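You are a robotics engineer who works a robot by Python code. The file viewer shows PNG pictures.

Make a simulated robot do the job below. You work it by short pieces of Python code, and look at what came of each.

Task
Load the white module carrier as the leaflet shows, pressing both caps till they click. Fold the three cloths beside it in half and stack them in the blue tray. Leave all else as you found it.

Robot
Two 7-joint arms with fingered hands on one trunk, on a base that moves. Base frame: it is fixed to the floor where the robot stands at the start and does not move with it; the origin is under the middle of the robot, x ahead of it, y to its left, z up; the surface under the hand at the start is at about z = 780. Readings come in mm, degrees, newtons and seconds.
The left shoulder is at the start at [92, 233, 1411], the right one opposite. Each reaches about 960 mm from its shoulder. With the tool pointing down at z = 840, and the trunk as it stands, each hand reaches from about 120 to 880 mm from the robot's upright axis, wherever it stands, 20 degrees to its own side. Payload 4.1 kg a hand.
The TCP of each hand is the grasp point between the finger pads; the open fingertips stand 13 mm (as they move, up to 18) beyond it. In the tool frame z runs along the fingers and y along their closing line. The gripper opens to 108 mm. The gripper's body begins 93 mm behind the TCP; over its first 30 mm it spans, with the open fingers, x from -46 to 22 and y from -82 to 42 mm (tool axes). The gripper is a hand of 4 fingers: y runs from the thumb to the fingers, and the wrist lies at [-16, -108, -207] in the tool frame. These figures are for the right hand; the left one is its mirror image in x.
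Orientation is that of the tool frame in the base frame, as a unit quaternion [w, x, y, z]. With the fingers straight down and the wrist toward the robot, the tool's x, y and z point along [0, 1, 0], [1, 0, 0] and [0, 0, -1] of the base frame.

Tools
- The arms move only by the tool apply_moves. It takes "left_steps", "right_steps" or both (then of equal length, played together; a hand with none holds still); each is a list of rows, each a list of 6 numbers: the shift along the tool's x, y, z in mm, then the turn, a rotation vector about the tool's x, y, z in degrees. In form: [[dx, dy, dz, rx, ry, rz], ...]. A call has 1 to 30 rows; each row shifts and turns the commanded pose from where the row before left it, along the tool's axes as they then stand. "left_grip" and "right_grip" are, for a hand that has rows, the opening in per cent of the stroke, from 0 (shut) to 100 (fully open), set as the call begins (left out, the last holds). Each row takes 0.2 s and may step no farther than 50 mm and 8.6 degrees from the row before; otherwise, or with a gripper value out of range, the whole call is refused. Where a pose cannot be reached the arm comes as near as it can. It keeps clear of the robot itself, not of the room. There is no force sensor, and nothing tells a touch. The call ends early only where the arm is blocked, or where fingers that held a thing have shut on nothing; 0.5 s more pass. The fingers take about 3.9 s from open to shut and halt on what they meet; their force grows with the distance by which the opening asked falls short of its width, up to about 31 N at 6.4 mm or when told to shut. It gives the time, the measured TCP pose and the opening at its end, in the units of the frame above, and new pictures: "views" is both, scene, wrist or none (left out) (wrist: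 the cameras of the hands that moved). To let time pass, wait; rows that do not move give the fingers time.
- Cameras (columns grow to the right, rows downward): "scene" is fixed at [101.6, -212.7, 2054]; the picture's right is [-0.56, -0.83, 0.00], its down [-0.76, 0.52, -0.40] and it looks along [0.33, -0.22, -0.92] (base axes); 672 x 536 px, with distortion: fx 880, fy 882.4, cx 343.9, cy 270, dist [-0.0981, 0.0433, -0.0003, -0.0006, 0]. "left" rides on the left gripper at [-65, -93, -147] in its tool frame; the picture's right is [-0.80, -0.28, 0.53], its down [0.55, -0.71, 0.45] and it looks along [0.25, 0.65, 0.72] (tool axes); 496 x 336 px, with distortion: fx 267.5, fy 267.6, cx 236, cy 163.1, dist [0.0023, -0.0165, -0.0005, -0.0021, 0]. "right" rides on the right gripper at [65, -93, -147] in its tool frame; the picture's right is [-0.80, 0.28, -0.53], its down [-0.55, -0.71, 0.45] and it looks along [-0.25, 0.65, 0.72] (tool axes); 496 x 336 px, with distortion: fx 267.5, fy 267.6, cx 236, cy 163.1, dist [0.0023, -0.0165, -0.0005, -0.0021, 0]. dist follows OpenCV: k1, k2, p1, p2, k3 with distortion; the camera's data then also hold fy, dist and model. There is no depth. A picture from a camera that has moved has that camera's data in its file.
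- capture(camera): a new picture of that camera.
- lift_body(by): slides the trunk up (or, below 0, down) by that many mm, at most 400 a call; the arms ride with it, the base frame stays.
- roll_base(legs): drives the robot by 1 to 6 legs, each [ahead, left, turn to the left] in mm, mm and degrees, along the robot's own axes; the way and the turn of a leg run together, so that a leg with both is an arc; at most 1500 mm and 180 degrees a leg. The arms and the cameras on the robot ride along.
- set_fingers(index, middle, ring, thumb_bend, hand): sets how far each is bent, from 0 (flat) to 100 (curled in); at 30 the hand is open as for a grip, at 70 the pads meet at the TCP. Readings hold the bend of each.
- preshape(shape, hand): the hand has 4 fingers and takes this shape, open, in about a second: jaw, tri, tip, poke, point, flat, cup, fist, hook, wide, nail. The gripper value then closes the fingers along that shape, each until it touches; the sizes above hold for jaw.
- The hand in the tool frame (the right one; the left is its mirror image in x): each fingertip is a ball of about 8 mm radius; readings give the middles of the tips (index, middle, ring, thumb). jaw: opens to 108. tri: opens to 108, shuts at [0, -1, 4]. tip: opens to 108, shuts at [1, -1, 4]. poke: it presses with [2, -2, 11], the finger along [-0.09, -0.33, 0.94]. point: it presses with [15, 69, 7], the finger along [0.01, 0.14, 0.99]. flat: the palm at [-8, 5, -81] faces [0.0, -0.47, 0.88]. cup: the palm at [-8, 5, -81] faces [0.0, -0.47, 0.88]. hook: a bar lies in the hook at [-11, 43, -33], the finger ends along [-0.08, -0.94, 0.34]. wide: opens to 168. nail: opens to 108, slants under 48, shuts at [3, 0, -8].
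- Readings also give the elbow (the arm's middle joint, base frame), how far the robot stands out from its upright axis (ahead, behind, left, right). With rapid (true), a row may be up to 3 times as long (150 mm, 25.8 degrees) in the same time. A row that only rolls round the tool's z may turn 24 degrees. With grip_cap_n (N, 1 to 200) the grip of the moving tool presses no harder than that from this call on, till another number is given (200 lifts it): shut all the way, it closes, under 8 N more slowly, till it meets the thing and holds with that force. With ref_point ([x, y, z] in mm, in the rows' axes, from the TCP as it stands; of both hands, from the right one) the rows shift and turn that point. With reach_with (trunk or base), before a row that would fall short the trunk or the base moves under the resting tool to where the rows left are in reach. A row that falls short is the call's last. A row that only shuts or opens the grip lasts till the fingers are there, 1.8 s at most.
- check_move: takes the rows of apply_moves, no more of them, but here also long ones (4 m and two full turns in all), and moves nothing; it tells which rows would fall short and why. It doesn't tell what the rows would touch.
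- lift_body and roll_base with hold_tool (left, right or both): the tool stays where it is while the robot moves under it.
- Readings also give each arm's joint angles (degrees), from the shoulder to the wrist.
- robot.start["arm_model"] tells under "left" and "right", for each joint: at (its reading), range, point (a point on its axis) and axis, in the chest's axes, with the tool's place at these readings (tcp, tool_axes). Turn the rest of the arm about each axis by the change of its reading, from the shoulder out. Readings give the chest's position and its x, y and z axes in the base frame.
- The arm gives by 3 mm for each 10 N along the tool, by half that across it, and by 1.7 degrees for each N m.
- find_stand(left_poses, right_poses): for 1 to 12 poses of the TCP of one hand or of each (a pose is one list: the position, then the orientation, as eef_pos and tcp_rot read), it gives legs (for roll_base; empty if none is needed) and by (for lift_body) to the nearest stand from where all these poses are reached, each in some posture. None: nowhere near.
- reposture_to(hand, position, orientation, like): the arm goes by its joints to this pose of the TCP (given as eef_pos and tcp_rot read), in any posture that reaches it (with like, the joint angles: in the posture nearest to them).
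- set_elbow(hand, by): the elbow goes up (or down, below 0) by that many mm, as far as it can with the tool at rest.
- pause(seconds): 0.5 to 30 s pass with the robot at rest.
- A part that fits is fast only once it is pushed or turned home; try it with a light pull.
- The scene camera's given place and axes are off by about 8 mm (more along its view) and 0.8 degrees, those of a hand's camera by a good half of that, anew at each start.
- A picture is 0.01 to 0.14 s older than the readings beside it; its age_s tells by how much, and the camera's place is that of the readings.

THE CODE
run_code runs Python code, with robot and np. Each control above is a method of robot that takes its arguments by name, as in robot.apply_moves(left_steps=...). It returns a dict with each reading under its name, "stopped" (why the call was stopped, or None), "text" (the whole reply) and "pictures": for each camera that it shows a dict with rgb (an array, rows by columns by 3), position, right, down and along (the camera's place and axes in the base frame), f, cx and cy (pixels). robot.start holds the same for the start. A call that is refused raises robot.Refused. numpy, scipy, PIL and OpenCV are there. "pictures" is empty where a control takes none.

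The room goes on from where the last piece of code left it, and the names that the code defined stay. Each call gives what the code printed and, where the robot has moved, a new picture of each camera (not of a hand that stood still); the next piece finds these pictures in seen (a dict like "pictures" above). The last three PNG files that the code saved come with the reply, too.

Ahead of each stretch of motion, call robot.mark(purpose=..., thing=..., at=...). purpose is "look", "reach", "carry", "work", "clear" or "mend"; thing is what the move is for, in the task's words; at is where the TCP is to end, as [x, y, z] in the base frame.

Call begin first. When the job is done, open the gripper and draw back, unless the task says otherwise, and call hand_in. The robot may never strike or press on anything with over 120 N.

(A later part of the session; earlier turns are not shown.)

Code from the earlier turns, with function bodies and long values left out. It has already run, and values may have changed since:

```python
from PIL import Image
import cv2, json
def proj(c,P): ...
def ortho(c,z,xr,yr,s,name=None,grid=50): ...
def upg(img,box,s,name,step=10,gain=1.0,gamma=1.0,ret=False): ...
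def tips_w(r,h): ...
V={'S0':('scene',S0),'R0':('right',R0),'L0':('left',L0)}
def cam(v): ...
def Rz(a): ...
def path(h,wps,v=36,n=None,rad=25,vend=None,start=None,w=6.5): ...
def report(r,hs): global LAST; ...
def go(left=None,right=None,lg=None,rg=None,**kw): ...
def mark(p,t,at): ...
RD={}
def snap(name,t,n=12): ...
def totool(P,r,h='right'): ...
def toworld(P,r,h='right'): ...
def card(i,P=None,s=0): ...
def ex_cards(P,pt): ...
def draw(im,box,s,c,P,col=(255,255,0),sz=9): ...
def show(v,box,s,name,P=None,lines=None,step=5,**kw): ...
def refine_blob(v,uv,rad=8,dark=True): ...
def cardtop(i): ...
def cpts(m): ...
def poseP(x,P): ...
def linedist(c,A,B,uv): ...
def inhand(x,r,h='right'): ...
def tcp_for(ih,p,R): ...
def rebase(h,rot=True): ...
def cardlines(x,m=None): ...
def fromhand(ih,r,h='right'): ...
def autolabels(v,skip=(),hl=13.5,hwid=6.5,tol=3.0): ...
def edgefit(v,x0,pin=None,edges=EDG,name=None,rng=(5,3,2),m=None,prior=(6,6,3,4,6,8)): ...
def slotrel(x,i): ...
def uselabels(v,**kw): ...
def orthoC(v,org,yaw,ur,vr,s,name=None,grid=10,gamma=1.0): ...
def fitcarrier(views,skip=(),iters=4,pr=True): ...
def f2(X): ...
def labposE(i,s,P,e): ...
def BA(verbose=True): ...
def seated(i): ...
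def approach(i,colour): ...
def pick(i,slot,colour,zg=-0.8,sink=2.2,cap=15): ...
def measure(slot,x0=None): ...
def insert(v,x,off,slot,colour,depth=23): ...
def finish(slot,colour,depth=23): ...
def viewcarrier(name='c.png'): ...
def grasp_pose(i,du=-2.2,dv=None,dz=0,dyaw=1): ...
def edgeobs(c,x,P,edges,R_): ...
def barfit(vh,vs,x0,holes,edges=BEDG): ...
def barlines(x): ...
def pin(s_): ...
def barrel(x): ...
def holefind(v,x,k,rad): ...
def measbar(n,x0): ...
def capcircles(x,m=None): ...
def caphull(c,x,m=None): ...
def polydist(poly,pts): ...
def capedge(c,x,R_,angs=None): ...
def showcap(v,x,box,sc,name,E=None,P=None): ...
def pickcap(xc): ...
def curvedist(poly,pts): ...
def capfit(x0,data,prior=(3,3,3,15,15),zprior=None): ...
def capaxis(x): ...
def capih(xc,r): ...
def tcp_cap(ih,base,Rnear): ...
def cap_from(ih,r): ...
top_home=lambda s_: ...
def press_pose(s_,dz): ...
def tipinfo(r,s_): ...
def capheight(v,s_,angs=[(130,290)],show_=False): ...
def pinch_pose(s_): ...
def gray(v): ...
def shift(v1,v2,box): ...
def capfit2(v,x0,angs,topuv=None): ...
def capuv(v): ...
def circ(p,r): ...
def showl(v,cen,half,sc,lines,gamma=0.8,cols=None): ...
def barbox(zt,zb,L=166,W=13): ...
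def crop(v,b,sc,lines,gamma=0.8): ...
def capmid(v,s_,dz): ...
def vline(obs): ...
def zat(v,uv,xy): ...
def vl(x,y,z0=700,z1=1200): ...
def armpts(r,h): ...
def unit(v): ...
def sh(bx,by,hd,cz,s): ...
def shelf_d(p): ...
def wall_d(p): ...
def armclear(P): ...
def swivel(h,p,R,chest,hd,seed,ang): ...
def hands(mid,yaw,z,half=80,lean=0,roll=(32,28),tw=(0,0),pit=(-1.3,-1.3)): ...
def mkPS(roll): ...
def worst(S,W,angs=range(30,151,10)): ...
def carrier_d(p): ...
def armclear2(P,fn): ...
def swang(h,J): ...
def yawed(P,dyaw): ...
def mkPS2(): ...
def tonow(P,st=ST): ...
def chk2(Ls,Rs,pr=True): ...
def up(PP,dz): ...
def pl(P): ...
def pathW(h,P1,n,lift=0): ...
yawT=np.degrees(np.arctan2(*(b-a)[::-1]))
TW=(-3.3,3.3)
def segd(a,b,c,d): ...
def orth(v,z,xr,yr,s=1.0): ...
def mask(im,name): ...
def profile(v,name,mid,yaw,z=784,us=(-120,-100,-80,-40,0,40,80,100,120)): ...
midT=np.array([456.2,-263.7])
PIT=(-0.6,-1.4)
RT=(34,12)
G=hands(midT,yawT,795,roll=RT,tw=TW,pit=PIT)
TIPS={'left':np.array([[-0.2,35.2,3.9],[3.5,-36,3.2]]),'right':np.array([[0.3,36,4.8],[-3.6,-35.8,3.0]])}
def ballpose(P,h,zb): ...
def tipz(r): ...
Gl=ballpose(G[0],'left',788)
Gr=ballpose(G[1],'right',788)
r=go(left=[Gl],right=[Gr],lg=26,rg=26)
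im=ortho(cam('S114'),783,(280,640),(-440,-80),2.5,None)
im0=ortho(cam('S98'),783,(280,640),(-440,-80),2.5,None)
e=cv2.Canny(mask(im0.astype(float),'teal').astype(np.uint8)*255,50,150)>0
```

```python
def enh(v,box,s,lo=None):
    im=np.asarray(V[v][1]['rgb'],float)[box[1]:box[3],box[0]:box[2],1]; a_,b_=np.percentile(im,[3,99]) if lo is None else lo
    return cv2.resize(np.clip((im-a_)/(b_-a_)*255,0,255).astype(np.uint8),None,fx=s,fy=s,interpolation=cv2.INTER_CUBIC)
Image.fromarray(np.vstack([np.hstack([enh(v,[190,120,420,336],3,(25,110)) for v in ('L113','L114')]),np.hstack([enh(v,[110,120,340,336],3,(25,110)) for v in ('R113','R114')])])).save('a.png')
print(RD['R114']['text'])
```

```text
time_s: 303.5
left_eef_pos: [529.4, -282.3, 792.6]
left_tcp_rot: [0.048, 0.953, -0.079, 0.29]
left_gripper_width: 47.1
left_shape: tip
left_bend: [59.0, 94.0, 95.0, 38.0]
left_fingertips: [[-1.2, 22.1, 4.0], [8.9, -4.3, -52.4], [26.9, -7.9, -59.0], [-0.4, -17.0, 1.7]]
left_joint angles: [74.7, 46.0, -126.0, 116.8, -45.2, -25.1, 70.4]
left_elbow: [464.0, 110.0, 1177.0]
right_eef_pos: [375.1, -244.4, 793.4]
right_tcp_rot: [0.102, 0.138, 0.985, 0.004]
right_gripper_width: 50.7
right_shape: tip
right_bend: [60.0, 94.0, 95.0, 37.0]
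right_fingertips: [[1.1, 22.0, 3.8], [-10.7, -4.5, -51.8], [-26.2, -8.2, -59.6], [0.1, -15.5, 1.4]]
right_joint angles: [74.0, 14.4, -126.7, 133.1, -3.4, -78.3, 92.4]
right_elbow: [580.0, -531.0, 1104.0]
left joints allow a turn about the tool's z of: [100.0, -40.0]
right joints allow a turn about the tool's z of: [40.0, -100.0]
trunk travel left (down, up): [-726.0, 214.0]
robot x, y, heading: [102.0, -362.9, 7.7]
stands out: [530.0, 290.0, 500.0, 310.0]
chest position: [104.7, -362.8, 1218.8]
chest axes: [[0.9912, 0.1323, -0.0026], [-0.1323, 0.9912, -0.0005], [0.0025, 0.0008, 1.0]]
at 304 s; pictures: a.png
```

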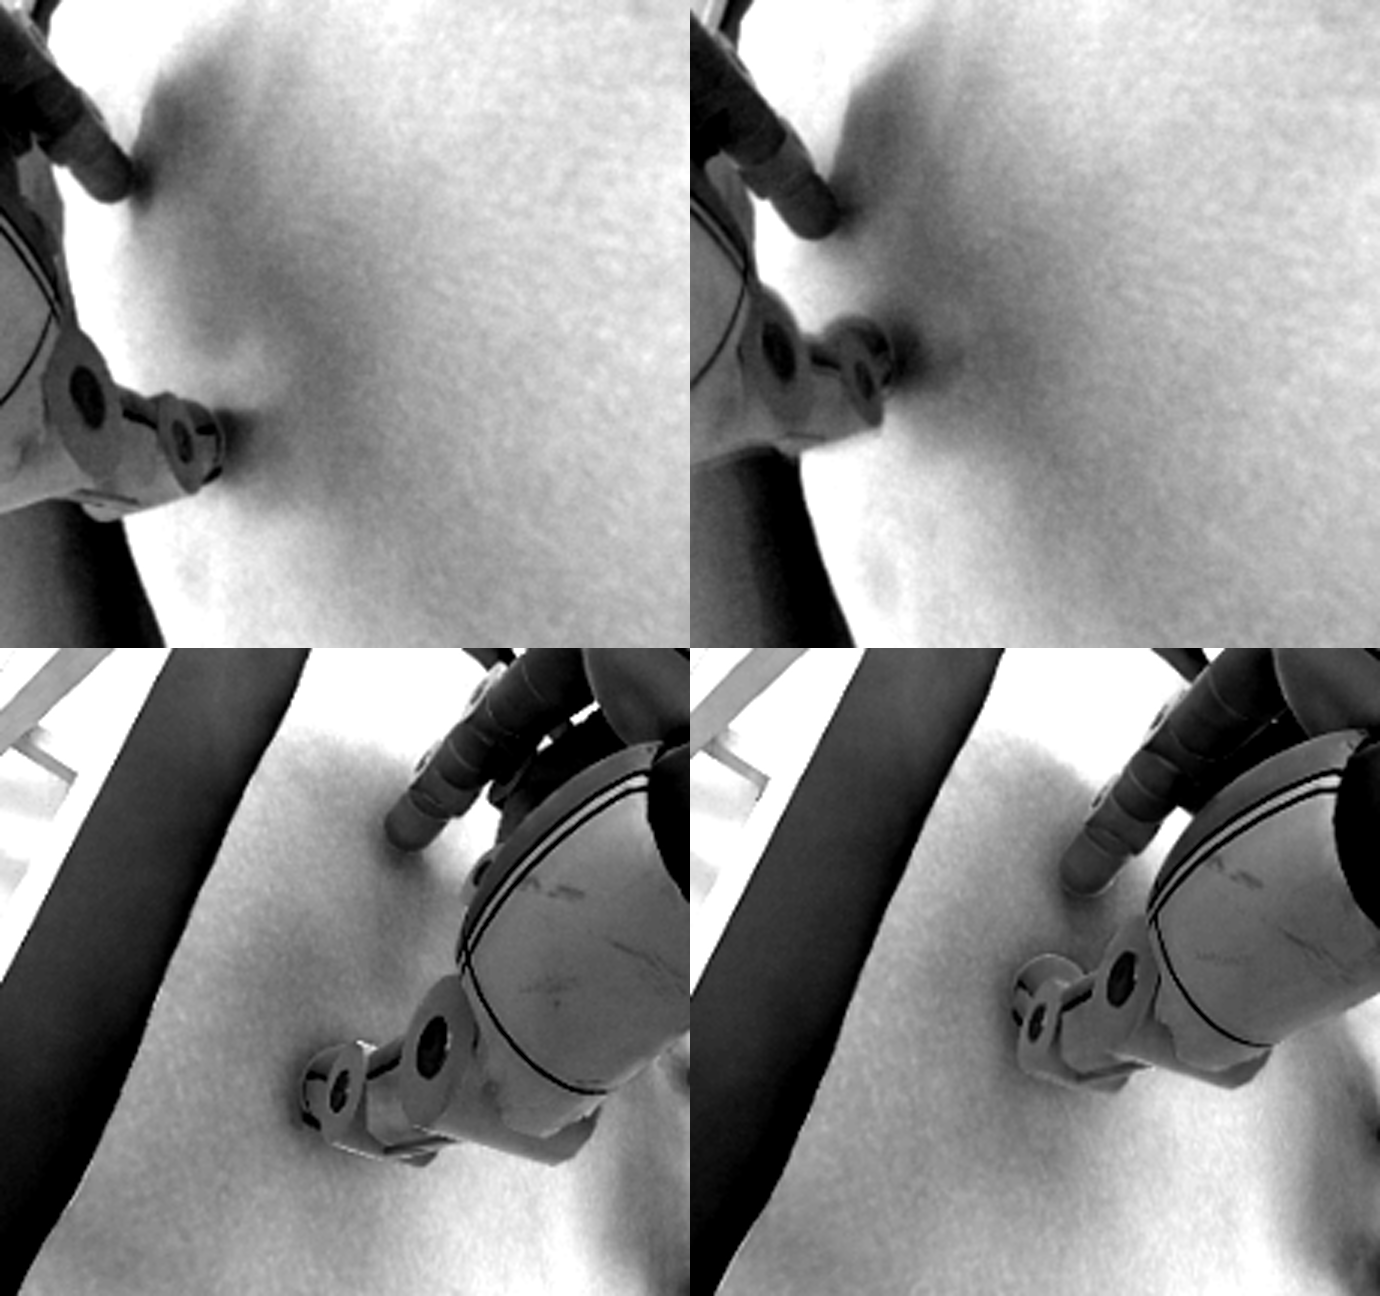

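```python
r=go(left=[Gl],right=[Gr],lg=0,rg=0); tipz(r); print(r['left_fingertips'],r['right_fingertips'])
snap('R115','right',8); snap('L115','left',8); snap('S115','scene',6)
Image.fromarray(np.hstack([upg(V['R115'][1]['rgb'],np.array([180,130,330,310]),4,None,0,ret=True,gamma=0.6),upg(V['L115'][1]['rgb'],np.array([170,130,320,310]),4,None,0,ret=True,gamma=0.6)])).save('a.png')
def tealcmp(v,name='b.png'):
    im=ortho(cam(v),783,(280,640),(-440,-80),2.5,None); im[e]=(255,0,255); Image.fromarray(im).save(name)
tealcmp('S115')
```

```text
left t 310.4 pos [ 530.7 -280.9  793.6] err [-0.14  0.33  3.56] roterr [ 0.11  0.39 -0.23] w 0.0 q [  75.   46. -126.  117.  -45.  -25.   70.]
right t 310.4 pos [ 374.3 -247.2  795.2] err [-1.52 -1.77  3.73] roterr [ 0.63  0.28 -0.37] w 0.0 q [  74.   14. -127.  134.   -2.  -78.   92.]
    left [[530.9, -282.3, 790.5], [532.7, -273.5, 790.9]] [71.0, 94.0, 97.0, 70.0] 0.0
    right [[370.9, -248.9, 792.3], [372.6, -257.8, 789.3]] [72.0, 100.0, 100.0, 70.0] 0.0
[[-1.4, 1.2, 2.9], [9.2, -3.9, -53.3], [27.2, -7.1, -61.9], [-0.8, -7.7, 2.3]] [[3.3, -2.6, 2.2], [-8.5, -1.8, -64.7], [-26.8, -4.2, -70.9], [0.0, -10.8, 5.8]]
at 311 s; pictures: scene, right, left, a.png, b.png
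```

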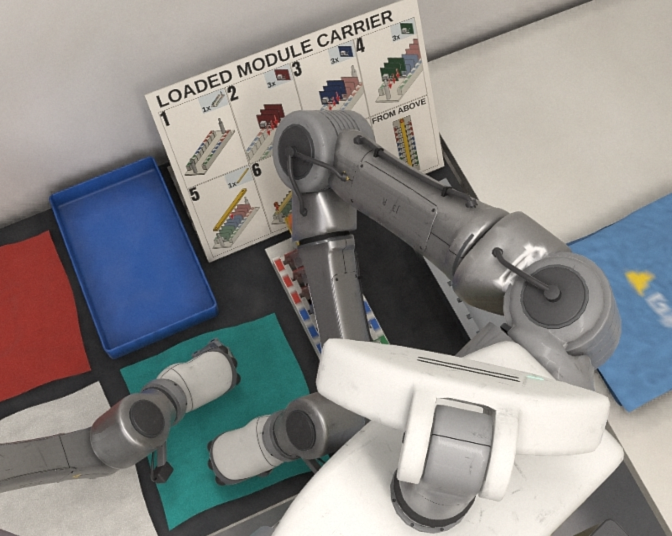

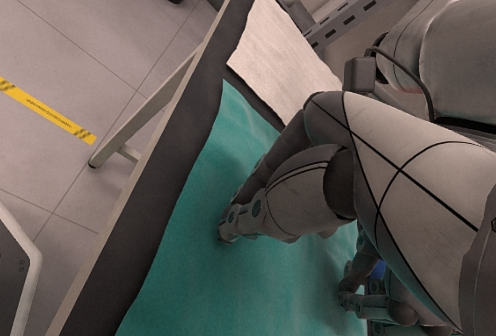

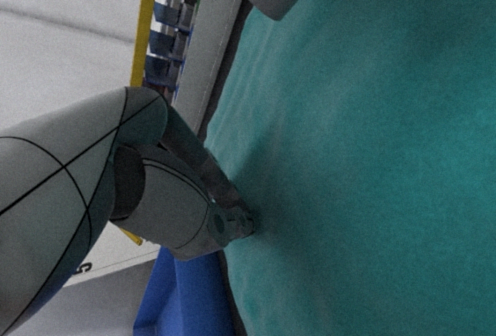

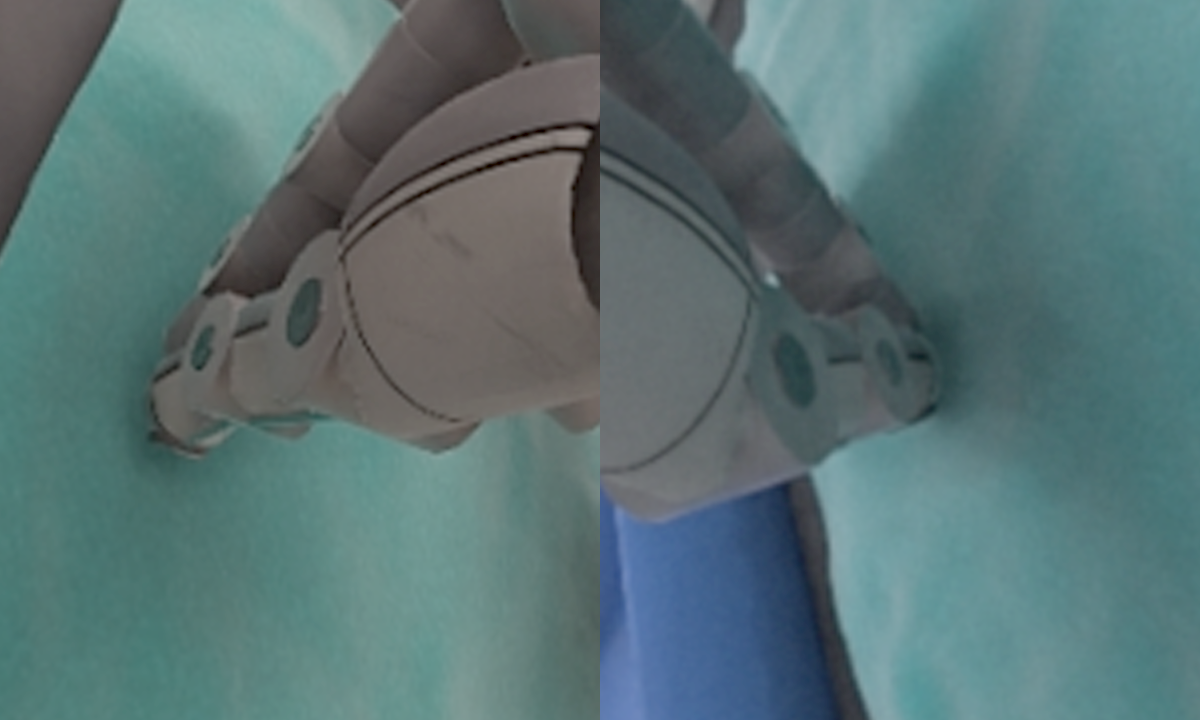

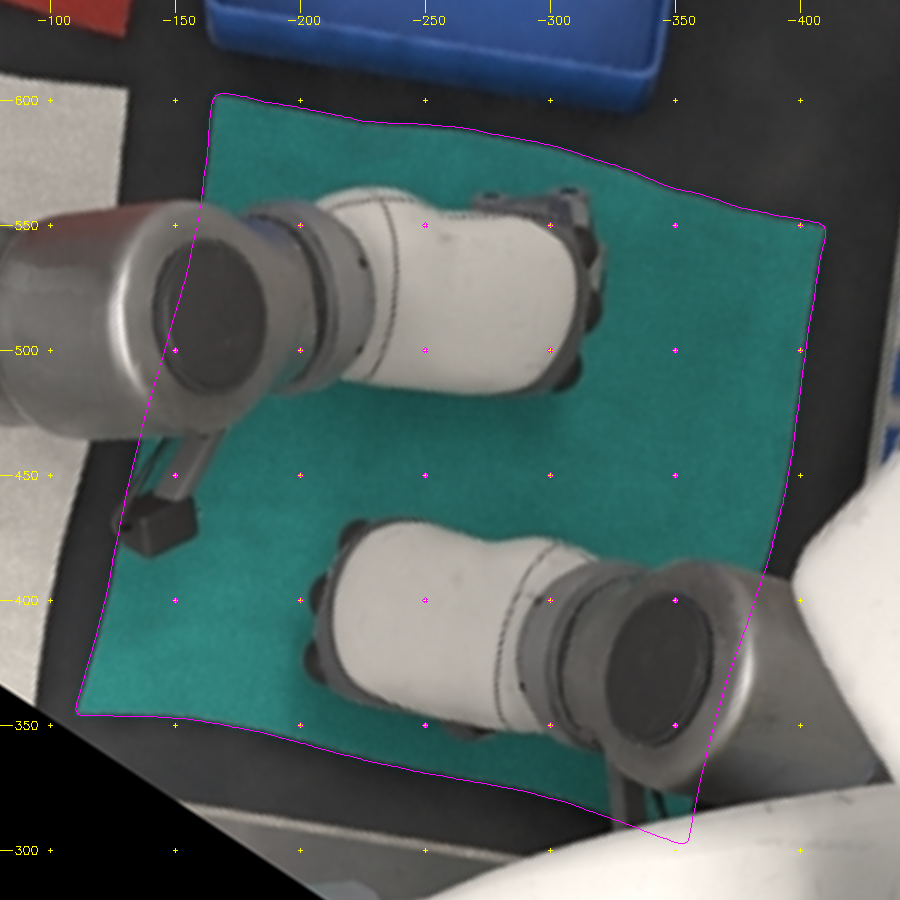

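```python
Ul=(Gl[0]+[0,0,18],Gl[1]); Ur=(Gr[0]+[0,0,18],Gr[1])
r=go(left=path('left',[Ul],n=4),right=path('right',[Ur],n=4)); tipz(r); print(r['left_fingertips'],r['right_fingertips'])
snap('R116','right',8); snap('L116','left',8); snap('S116','scene',6)
Image.fromarray(np.hstack([upg(V['R116'][1]['rgb'],np.array([180,130,330,310]),4,None,0,ret=True,gamma=0.6),upg(V['L116'][1]['rgb'],np.array([170,130,320,310]),4,None,0,ret=True,gamma=0.6)])).save('a.png')
tealcmp('S116')
```

```text
left t 313.9 pos [ 530.7 -280.4  808.5] err [-0.14  0.83  0.46] roterr [-0.09  0.06 -0.43] w 0.0 q [  77.   47. -127.  119.  -44.  -25.   71.]
right t 313.9 pos [ 375.6 -245.2  810. ] err [-0.22  0.23  0.53] roterr [ 0.18  0.23 -0.09] w 0.0 q [  75.   15. -125.  136.   -2.  -80.   92.]
    left [[530.5, -284.8, 804.5], [531.1, -275.3, 806.3]] [70.0, 100.0, 100.0, 70.0] 0.0
    right [[374.9, -242.5, 804.9], [372.9, -255.0, 806.1]] [69.0, 95.0, 97.0, 70.0] 0.0
[[-1.8, 4.2, 3.8], [8.9, -0.7, -64.9], [26.9, -3.7, -72.7], [-1.5, -5.2, 1.4]] [[2.4, 2.2, 4.8], [-8.8, -5.3, -55.2], [-27.6, -7.9, -62.8], [0.7, -10.3, 3.5]]
at 314 s; pictures: scene, right, left, a.png, b.png
```

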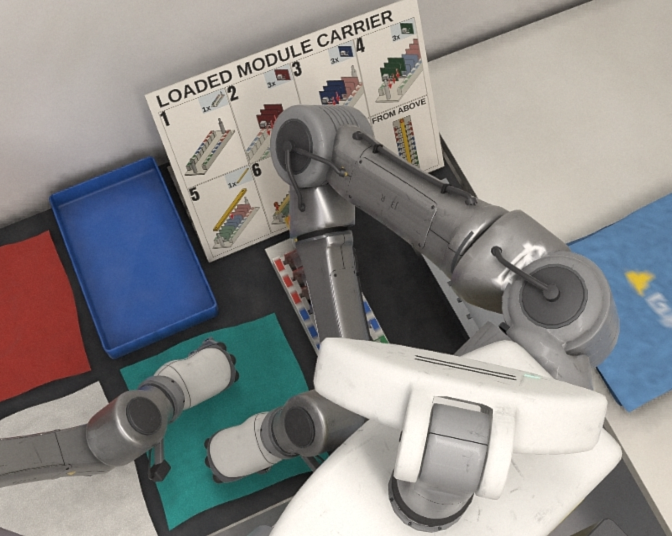

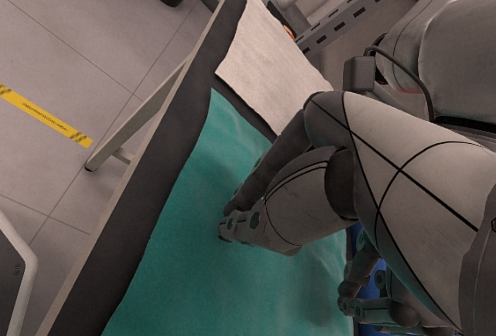

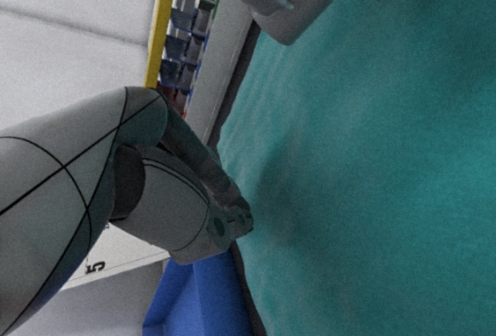

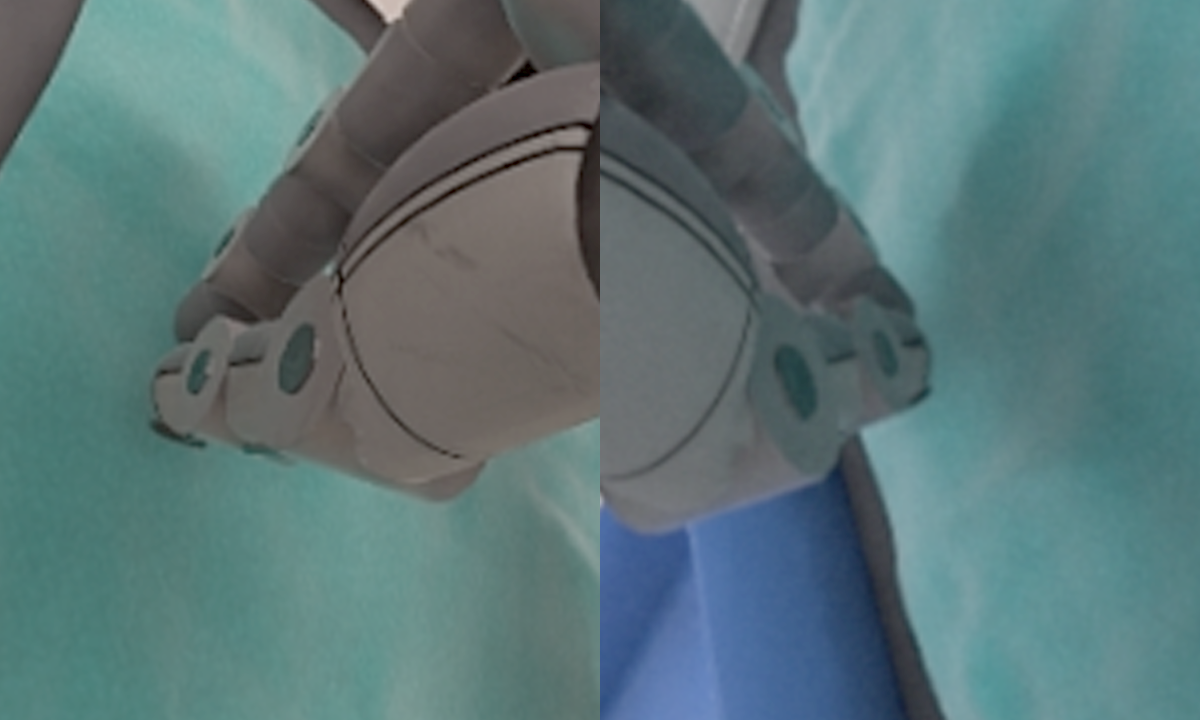

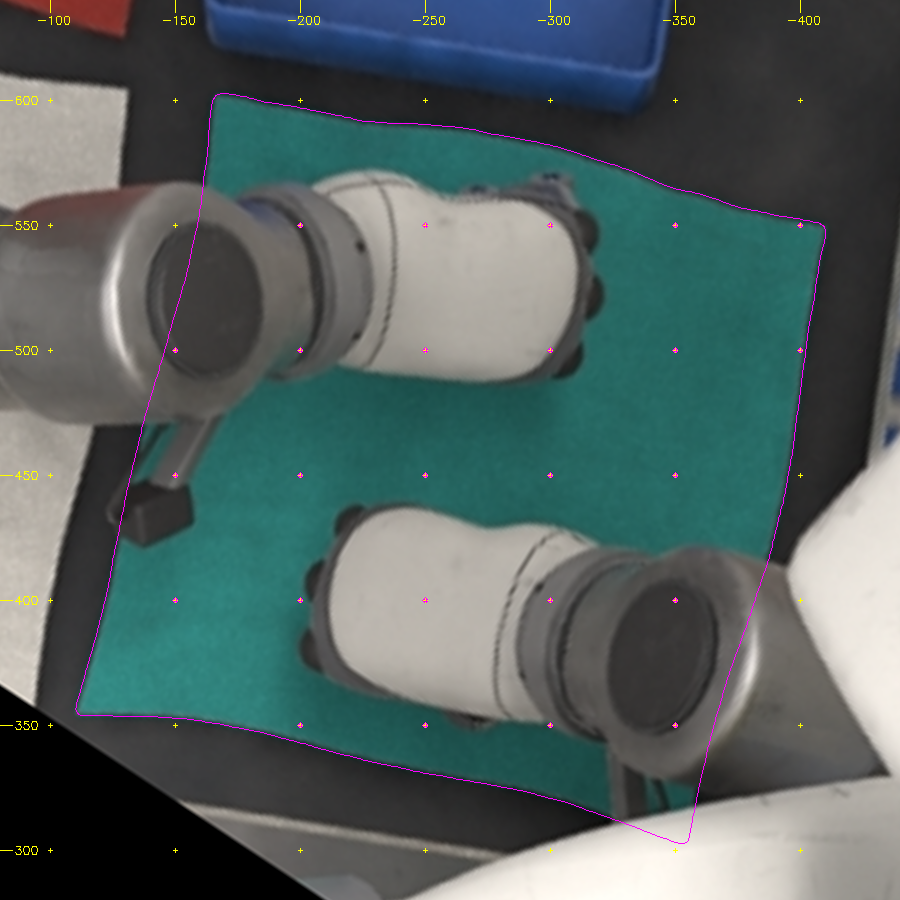

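```python
def edgeprof(v,P0,P1,z,ch=lambda im:im[...,1]-im[...,0],half=14):
    c=cam(v); P0=np.array(P0,float); P1=np.array(P1,float); L=np.linalg.norm(P1-P0); u=(P1-P0)/L; n=np.array([-u[1],u[0]])
    s=np.arange(4,L-4,1.0); t=np.arange(-half,half,0.2); XY=P0+s[:,None,None]*u+t[None,:,None]*n
    uv=proj(c,np.concatenate([XY,np.full(XY.shape[:2]+(1,),z)],-1)).astype(np.float32)
    im=cv2.remap(np.asarray(c['rgb'],np.float32),uv[...,0],uv[...,1],cv2.INTER_CUBIC); g=np.abs(np.gradient(cv2.GaussianBlur(ch(im),(0,0),2),axis=1))
    w=np.clip(g-0.4*g.max(1,keepdims=True),0,None); return s,(w*t).sum(1)/w.sum(1)
cv=np.full((900,1300,3),255,np.uint8)
E_=[('S98',(603,-166),(355,-111),783,lambda im:im[...,1]),('S98',(355,-111),(303,-355),783,lambda im:im[...,1]),('S98',(303,-355),(550,-410),783,lambda im:im[...,1]),('S98',(550,-410),(603,-166),783,lambda im:im[...,1]),('R110',(607,-130),(355,-94),784,lambda im:im[...,1]),('L65',(876,-180),(627,-130),783,lambda im:im[...,0])]
for i,(v,p0_,p1_,z,chf) in enumerate(E_):
    s,t=edgeprof(v,p0_,p1_,z,chf); pts=np.c_[20+s*5,75+i*145-(t-t.mean())*11]
    cv2.polylines(cv,[np.round(pts*16).astype(np.int32)],False,(0,0,0),1,cv2.LINE_AA,shift=4)
for x in range(0,251,25): cv2.line(cv,(20+x*5,0),(20+x*5,900),(200,200,255),1)
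Image.fromarray(cv).save('a.png')
Image.fromarray(np.hstack([upg(V['L116'][1]['rgb'],np.array([200,0,320,170]),5,None,0,ret=True,gamma=0.6),upg(V['R116'][1]['rgb'],np.array([150,50,300,220]),5,None,0,ret=True,gamma=0.6)])).save('b.png')
```

```text
at 314 s; pictures: a.png, b.png
```

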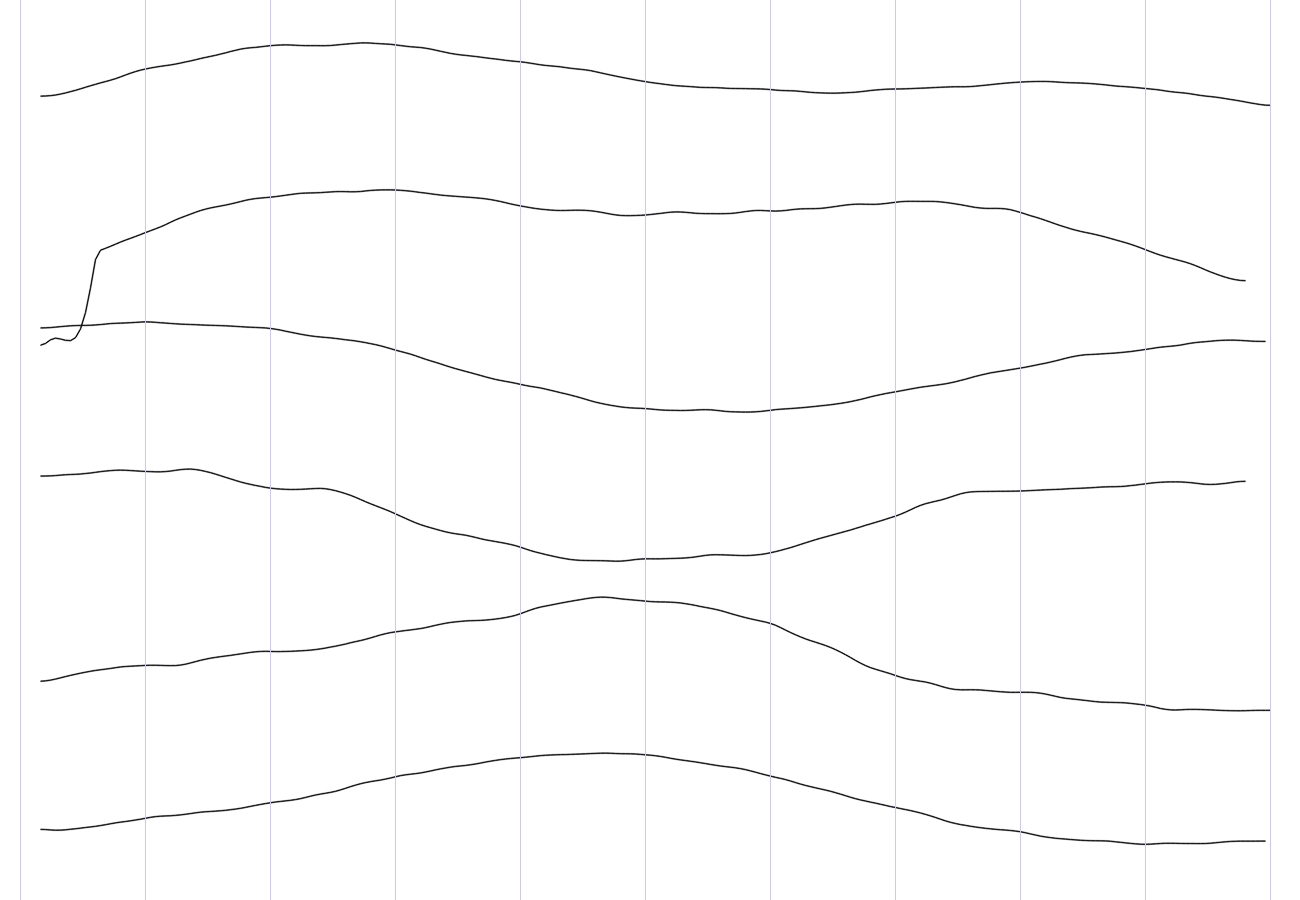

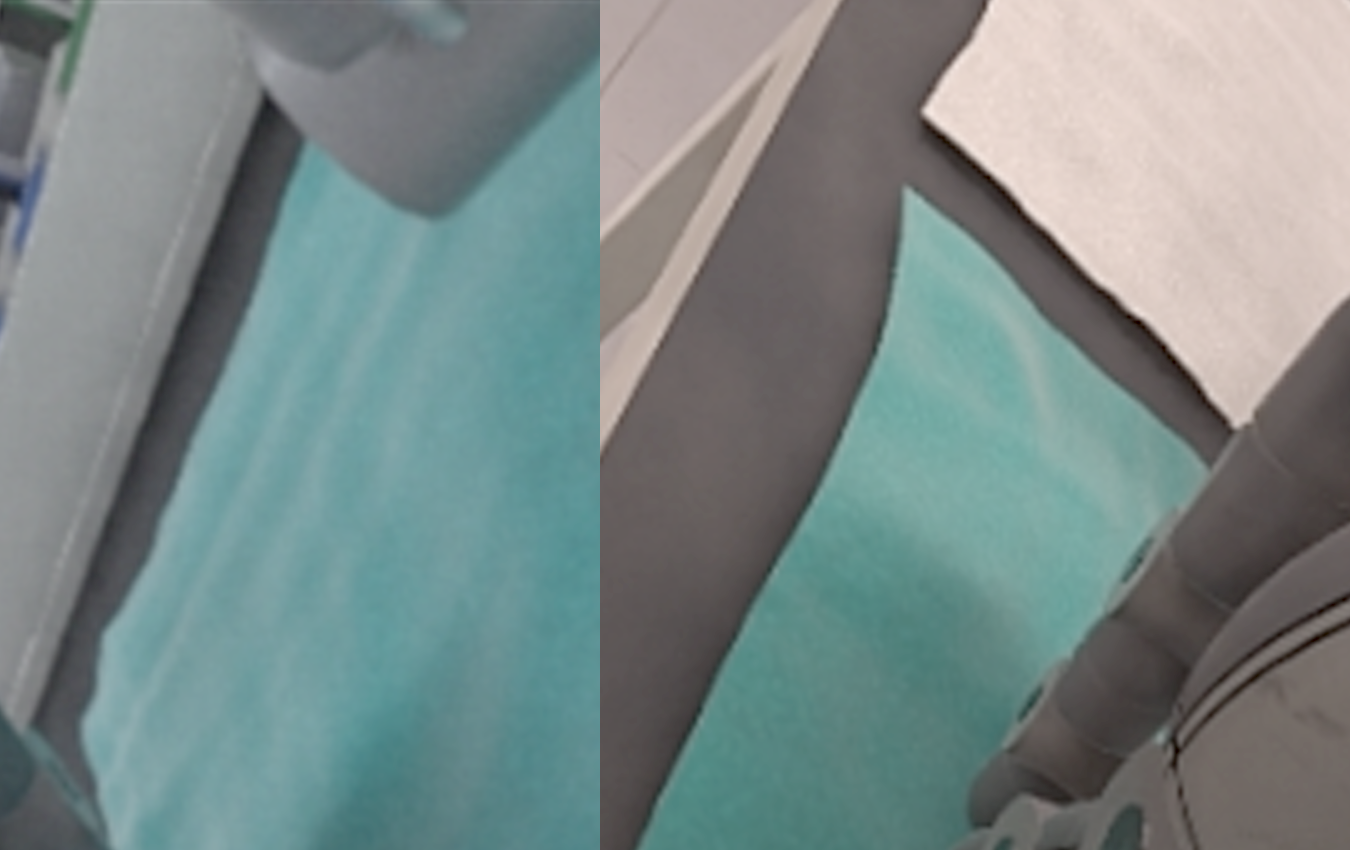

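```python
for b_ in [[112,358,140,385],[262,305,292,335],[160,505,190,533],[270,340,305,385],[190,490,240,525]]:
    print(b_,[shift('S112',v,b_) for v in ('S114','S115','S116')])
```

```text
[112, 358, 140, 385] [(array([-0.02,  0.  ], dtype=float32), 0.999), (array([-0.02,  0.01], dtype=float32), 0.999), (array([ 0.  , -0.01], dtype=float32), 0.999)]
[262, 305, 292, 335] [(array([0.  , 0.03], dtype=float32), 0.998), (array([-0., -0.], dtype=float32), 0.998), (array([0.04, 0.01], dtype=float32), 0.998)]
[160, 505, 190, 533] [(array([0.01, 0.  ], dtype=float32), 0.999), (array([ 0.01, -0.01], dtype=float32), 0.999), (array([ 0.03, -0.02], dtype=float32), 0.999)]
[270, 340, 305, 385] [(array([0.02, 0.03], dtype=float32), 0.998), (array([-0.1, -0.2], dtype=float32), 0.989), (array([0.4 , 0.64], dtype=float32), 0.974)]
[190, 490, 240, 525] [(array([-0.03,  0.01], dtype=float32), 0.998), (array([ 0.15, -0.1 ], dtype=float32), 0.993), (array([ 0.07, -0.02], dtype=float32), 0.998)]
at 314 s; pictures: none, as the robot has not moved
```

```python
def tex(v,cen,half=60,s=2.0,z=782):
    im,X,Y=orth(v,z,(cen[0]-half,cen[0]+half),(cen[1]-half,cen[1]+half),s); g=im[...,1].astype(np.float32)
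    m=((im[...,1]-im[...,0])>0.3*im[...,1]); m=cv2.erode(m.astype(np.uint8),np.ones((7,7)))>0
    hp=(cv2.GaussianBlur(g,(0,0),1.0)-cv2.GaussianBlur(g,(0,0),5))/(cv2.GaussianBlur(g,(0,0),5)+5)
    return hp*m,m
for a_,bs,cen in (('R113',('R114','R115'),(376,-245)),('L113',('L114','L115'),(531,-281))):
    A,mA=tex(a_,cen)
    for b_ in bs:
        B,mB=tex(b_,cen); print(a_,b_)
        for i in range(20,200,40):
            row=''
            for j in range(20,200,40):
                if mA[i:i+36,j:j+36].mean()<0.9 or mB[i:i+36,j:j+36].mean()<0.9: row+='      .        '; continue
                cc=cv2.matchTemplate(B[i-16:i+52,j-16:j+52],A[i:i+36,j:j+36],cv2.TM_CCOEFF_NORMED); k_=np.unravel_index(cc.argmax(),cc.shape)
                row+=f'({(k_[0]-16)/2:4.1f},{(k_[1]-16)/2:4.1f}){cc.max():.2f}'
            print(row)
```

```text
R113 R114
      .              .              .              .              .        
( 0.5, 0.5)0.55( 0.0, 0.5)0.69(-1.0, 0.0)0.69( 0.0, 0.0)0.72( 0.0, 0.0)0.95
      .              .              .              .        ( 0.5, 1.0)0.69
      .              .              .              .              .        
      .              .              .              .              .        
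R113 R115
      .              .              .              .              .        
( 0.5, 0.5)0.58( 0.0, 0.0)0.57(-1.0,-0.5)0.58(-0.5, 0.0)0.78( 0.0, 0.5)0.96
      .              .              .              .        ( 1.5, 1.5)0.63
      .              .              .              .              .        
      .              .              .              .              .        
L113 L114
( 0.0, 0.5)0.68( 0.0,-0.5)0.47(-0.5, 0.0)0.61( 0.0, 0.0)0.66( 0.0, 0.0)0.65
      .        ( 0.5,-7.0)0.29(-1.0, 0.5)0.38(-3.0,-3.5)0.31(-8.0,-8.0)0.49
      .              .        ( 4.0, 2.0)0.34      .        (-8.0,-8.0)0.49
      .        ( 7.5, 7.0)0.44      .              .              .        
      .              .              .              .        ( 2.5,-1.0)0.61
L113 L115
( 8.0, 6.0)0.53( 0.0, 0.0)0.51(-0.5, 0.5)0.60(-0.5, 0.5)0.67( 0.0, 0.0)0.65
      .        (-0.5, 0.0)0.45(-8.0, 0.0)0.41(-1.0, 1.5)0.43(-0.5, 0.0)0.32
      .              .              .        ( 5.0,-7.0)0.38( 8.0,-5.5)0.34
      .              .              .              .              .        
      .              .              .              .        ( 2.5,-1.0)0.58
at 314 s; pictures: none, as the robot has not moved
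```

```python
G=hands(midT,yawT,795,half=95,roll=(34,0),tw=(-3.3,0),pit=(-0.6,-1.0))
TIPS={'left':np.array([[-0.2,48,3.4],[5,-48,2.6]]),'right':np.array([[0,48,4.4],[-5,-48,2.6]])}
Gl=ballpose(G[0],'left',800); Gr=ballpose(G[1],'right',800)
mark('mend','teal cloth',(Gl[0]+Gr[0])/2)
r=robot.preshape(shape='jaw',hand='right'); report(r,['right'])
r=go(left=path('left',[Gl],n=12),right=path('right',[Gr],n=12),lg=75,rg=75)
for h in ('left','right'): print(h,tips_w(r,h).round(1).tolist(),r[h+'_fingertips'])
print(r['left_elbow'],r['right_elbow'])
```

```text
right t 315.1 pos [ 375.9 -245.2  809.4] err [ 0.08  0.23 -0.07] roterr [ 0.18  0.23 -0.09] w 101.3 q [  75.   15. -125.  136.   -2.  -80.   92.]
left t 317.8 pos [ 544.6 -284.   801.6] err [-0.62  0.16  0.45] roterr [-0.13  0.05 -0.32] w 81.5 q [  76.   46. -125.  116.  -45.  -23.   72.]
right t 317.8 pos [ 361.1 -241.8  803.3] err [-0.04  0.23 -0.2 ] roterr [-0.02  0.12 -0.36] w 82.5 q [  74.   20. -124.  134.   -2.  -62.   92.]
left [[538.6, -331.7, 799.5], [525.0, -273.7, 848.7], [535.5, -271.6, 865.4], [559.6, -237.9, 800.1]] [[-0.2, 47.9, 5.0], [9.0, -4.5, -51.1], [26.6, -7.6, -59.5], [5.8, -48.1, 3.1]]
right [[362.5, -193.5, 799.2], [381.7, -197.2, 799.8], [396.9, -200.4, 804.0], [355.7, -289.9, 799.5]] [[9.1, 47.4, 5.0], [-10.5, 47.9, 4.3], [-26.0, 48.2, 0.1], [-5.2, -48.2, 2.9]]
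[467.0, 108.0, 1187.0] [589.0, -567.0, 1119.0]
at 318 s; pictures: scene, right, left
```

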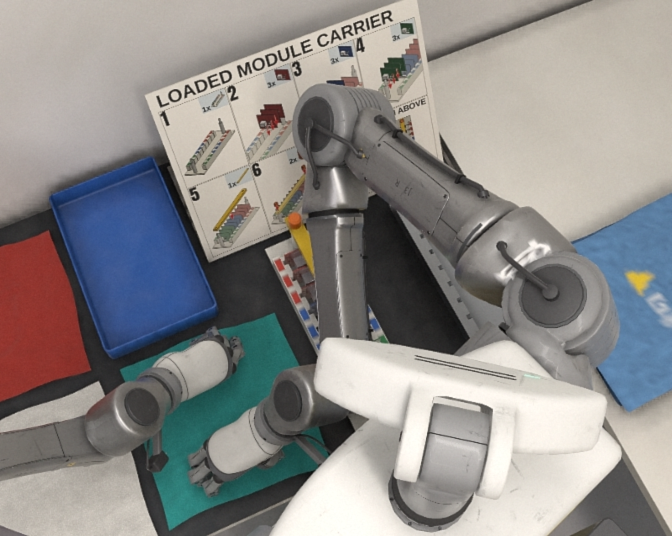

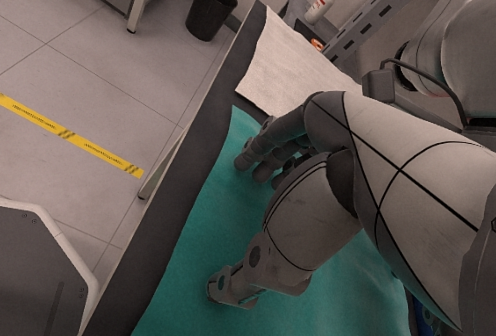

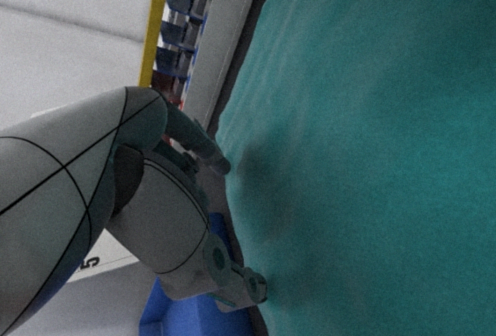

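```python
Gl=ballpose(G[0],'left',789.3); Gr=ballpose(G[1],'right',789.5)
mark('work','teal cloth',(Gl[0]+Gr[0])/2)
r=go(left=path('left',[Gl],n=4),right=path('right',[Gr],n=4)); tipz(r); print(r['chest position'])
snap('R117','right',8); snap('L117','left',8); snap('S117','scene',6)
r=go(left=[Gl],right=[Gr],lg=52,rg=52,grip_cap_n=7); tipz(r); print(r['chest position'])
snap('R118','right',8); snap('L118','left',8); snap('S118','scene',6)
def pair(k,name='a.png'):
    Image.fromarray(np.hstack([upg(V[f'R{k}'][1]['rgb'],np.array([150,110,330,330]),4,None,0,ret=True,gamma=0.6),upg(V[f'L{k}'][1]['rgb'],np.array([170,110,350,330]),4,None,0,ret=True,gamma=0.6)])).save(name)
pair(118); tealcmp('S118')
```

```text
left t 318.8 pos [ 545.  -283.7  791.4] err [-0.22  0.46  0.95] roterr [-0.13  0.05 -0.32] w 81.5 q [  75.   46. -124.  115.  -45.  -22.   72.]
right t 318.8 pos [ 360.9 -242.4  793.2] err [-0.24 -0.37  0.2 ] roterr [-0.02  0.12 -0.24] w 82.5 q [  73.   20. -124.  133.   -2.  -62.   92.]
    left [[539.0, -331.4, 789.3], [560.0, -237.6, 789.9]] [39.0, 93.0, 95.0, 41.0] 81.5
    right [[362.4, -194.1, 789.1], [355.4, -290.5, 789.4]] [40.0, 40.0, 40.0, 39.0] 82.5
[106.0, -362.4, 1218.4]
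left t 321.2 pos [ 545.  -283.4  792. ] err [-0.22  0.76  1.55] roterr [ 0.18  0.13 -0.11] w 56.4 q [  75.   46. -125.  115.  -45.  -23.   71.]
right t 321.2 pos [ 361.3 -242.2  794. ] err [ 0.16 -0.17  1.  ] roterr [ 0.08 -0.01 -0.25] w 58.0 q [  73.   20. -124.  133.   -2.  -62.   92.]
STOPPED time_s: 321.2
left_eef_pos: [545.0, -283.4, 792.0]
left_tcp_rot: [0.045, 0.953, -0.08, 0.29]
left_gripper_width: 56.4
left_shape: tip
left_bend: [49.0, 93.0, 95.0, 49.0]
left_fingertips: [[-0.3, 36.1, 3.3], [9.0, -4.5, -51.1], [26.6, -7.6, -59.5], [3.2, -36.0, 2.8]]
left_joint angles: [75.1, 45.7, -124.8, 114.8, -44.9, -23.0, 71.2]
left_elbow: [466.0, 107.0, 1179.0]
right_eef_pos: [361.3, -242.2, 794.0]
right_tcp_rot: [0.001, 0.11, 0.994, 0.008]
right_gripper_width: 58.0
right_shape: jaw
right_bend: [49.0, 49.0, 49.0, 47.0]
right_fingertips: [[8.5, 35.2, 5.3], [-9.6, 36.0, 4.4], [-26.6, 36.1, 0.7], [-3.6, -39.2, 2.5]]
right_joint angles: [73.4, 20.4, -123.9, 132.8, -2.4, -61.9, 91.7]
right_elbow: [587.0, -569.0, 1111.0]
left joints allow a turn about the tool's z of: [100.0, -40.0]
right joints allow a turn about the tool's z of: [50.0, -90.0]
trunk travel left (down, up): [-725.0, 215.0]
robot x, y, heading: [102.1, -362.9, 7.7]
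stands out: [540.0, 290.0, 500.0, 350.0]
chest position: [106.0, -362.4, 1218.3]
chest axes: [[0.9912, 0.1324, -0.0038], [-0.1324, 0.9912, -0.0007], [0.0036, 0.0012, 1.0]]
stopped in row 1 (right hand): the held thing left the tool; the commanded pose is now the measured one
    left [[540.1, -319.3, 790.5], [555.6, -248.8, 790.1]] [49.0, 93.0, 95.0, 49.0] 56.4
    right [[360.7, -205.9, 789.3], [356.3, -281.2, 790.9]] [49.0, 49.0, 49.0, 47.0] 58.0
[106.0, -362.4, 1218.3]
at 321 s; pictures: scene, right, left, a.png, b.png
```

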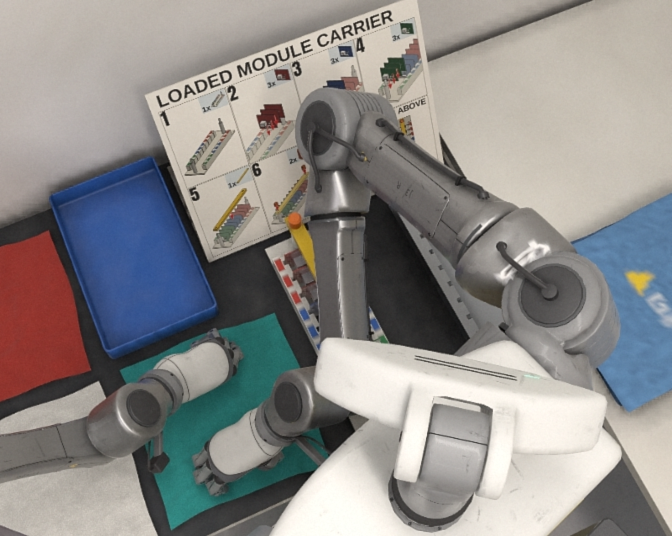

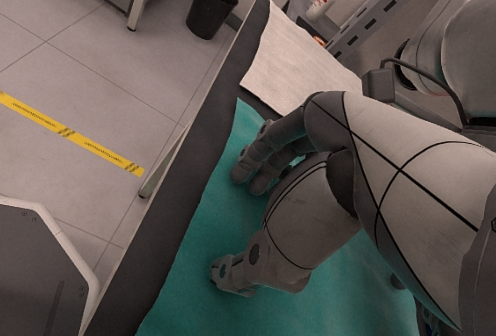

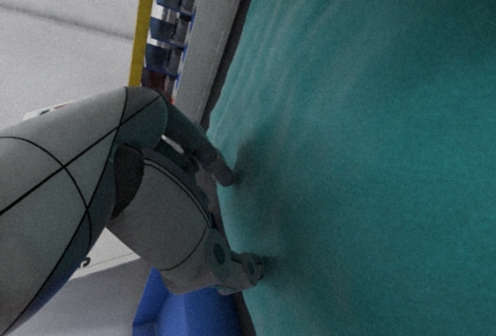

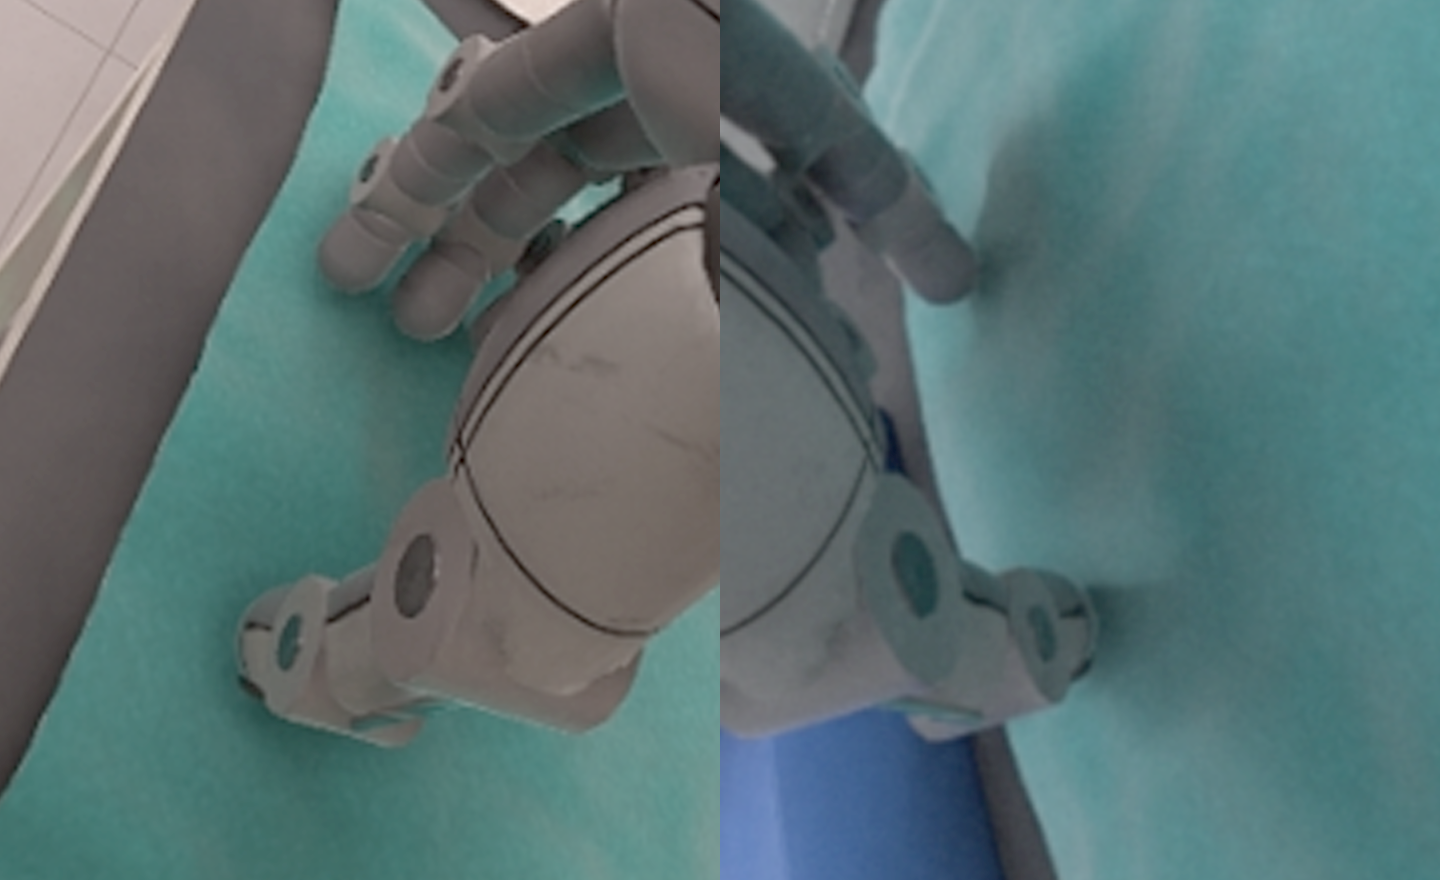

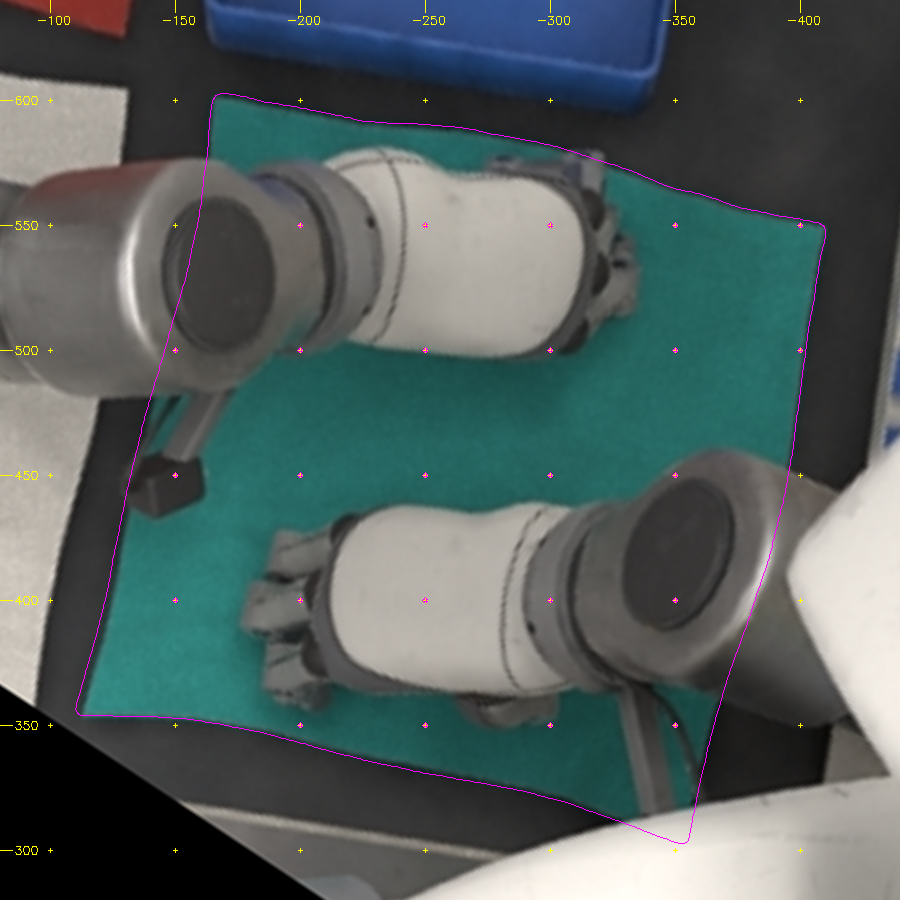

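```python
rebase('left',False); rebase('right',False)
def edgemove(v0,v1):
    for nm,p0_,p1_ in [('left',(603,-166),(355,-111)),('near',(355,-111),(303,-355)),('right',(303,-355),(550,-410)),('far',(550,-410),(603,-166))]:
        s,t0=edgeprof(v0,p0_,p1_,783,lambda im:im[...,1]-im[...,0],half=30); s,t1=edgeprof(v1,p0_,p1_,783,lambda im:im[...,1]-im[...,0],half=30)
        print(nm,np.round((t1-t0)[6::20],1))
edgemove('S98','S117'); edgemove('S98','S118')
for a_,bs,cen in (('R117',('R118',),(361,-242)),('L117',('L118',),(545,-283))):
    A,mA=tex(a_,cen,80)
    for b_ in bs:
        B,mB=tex(b_,cen,80); print(a_,b_)
        for i in range(30,260,40):
            row=''
            for j in range(30,260,40):
                if mA[i:i+36,j:j+36].mean()<0.9 or mB[i:i+36,j:j+36].mean()<0.9: row+='      .        '; continue
                cc=cv2.matchTemplate(B[i-26:i+62,j-26:j+62],A[i:i+36,j:j+36],cv2.TM_CCOEFF_NORMED); k_=np.unravel_index(cc.argmax(),cc.shape)
                row+=f'({(k_[0]-26)/2:4.1f},{(k_[1]-26)/2:4.1f}){cc.max():.2f}'
            print(row)
```

```text
left [  0.   14.2 -29.6  -6.2  -9.2 -10.   12.1  26.8   9.3   0.   -0.    0.1  -0. ]
near [-0.   0.  -0.1  3.7  0.7 -0.2  0.  -0.   5.7  0.1  0.1  2.6]
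right [21.6 12.   1.7  1.8  1.9  2.   7.1 35.1  0.   0.  -0.   0.1]
far [ 0.   0.   0.2  8.   3.4  0.2  3.3  9.3  5.8  5.4 10.1  9.7]
left [ -0.1  15.5 -26.1  -9.9 -14.1   8.3  13.7  26.9  11.    1.7   1.9   2.1   2.4]
near [-0.9 -0.8 -0.2  1.   3.8  0.7  1.1  0.9  4.   0.6  0.2  4. ]
right [21.2 11.4  1.9  0.4  6.1  5.4  9.1 32.8  0.1  0.1 -0.   0.1]
far [ 0.   0.1  0.1  0.2  2.6 -0.1  3.2  9.3  5.9  5.5  9.9 10.4]
R117 R118
      .              .              .              .              .              .        
      .              .              .              .              .              .        
      .              .        ( 0.0,-2.0)0.84      .              .              .        
      .              .              .        ( 0.0,-2.0)0.51( 1.0,-13.0)0.34      .        
      .              .              .              .              .              .        
( 0.5, 0.0)0.95      .              .              .              .              .        
L117 L118
( 0.0,-0.5)0.68( 0.0, 0.0)0.81( 0.0,-0.5)0.58( 0.0,-0.5)0.76(-0.5,-0.5)0.77( 0.0,-1.0)0.79
      .        ( 1.0, 1.0)0.51(-0.5, 0.0)0.52( 0.0,-0.5)0.53( 0.0,-0.5)0.64(-0.5, 0.0)0.60
      .              .        (-0.5, 0.5)0.44(-1.0, 0.5)0.53(-0.5, 0.5)0.51( 1.0,-6.0)0.58
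      .              .        ( 7.5,-12.0)0.50(-1.0, 1.0)0.58(-9.0,-6.0)0.49(-3.0,-9.5)0.87
      .              .        ( 0.5,-9.0)0.45      .              .              .        
      .              .              .              .              .              .
at 321 s; pictures: none, as the robot has not moved
```

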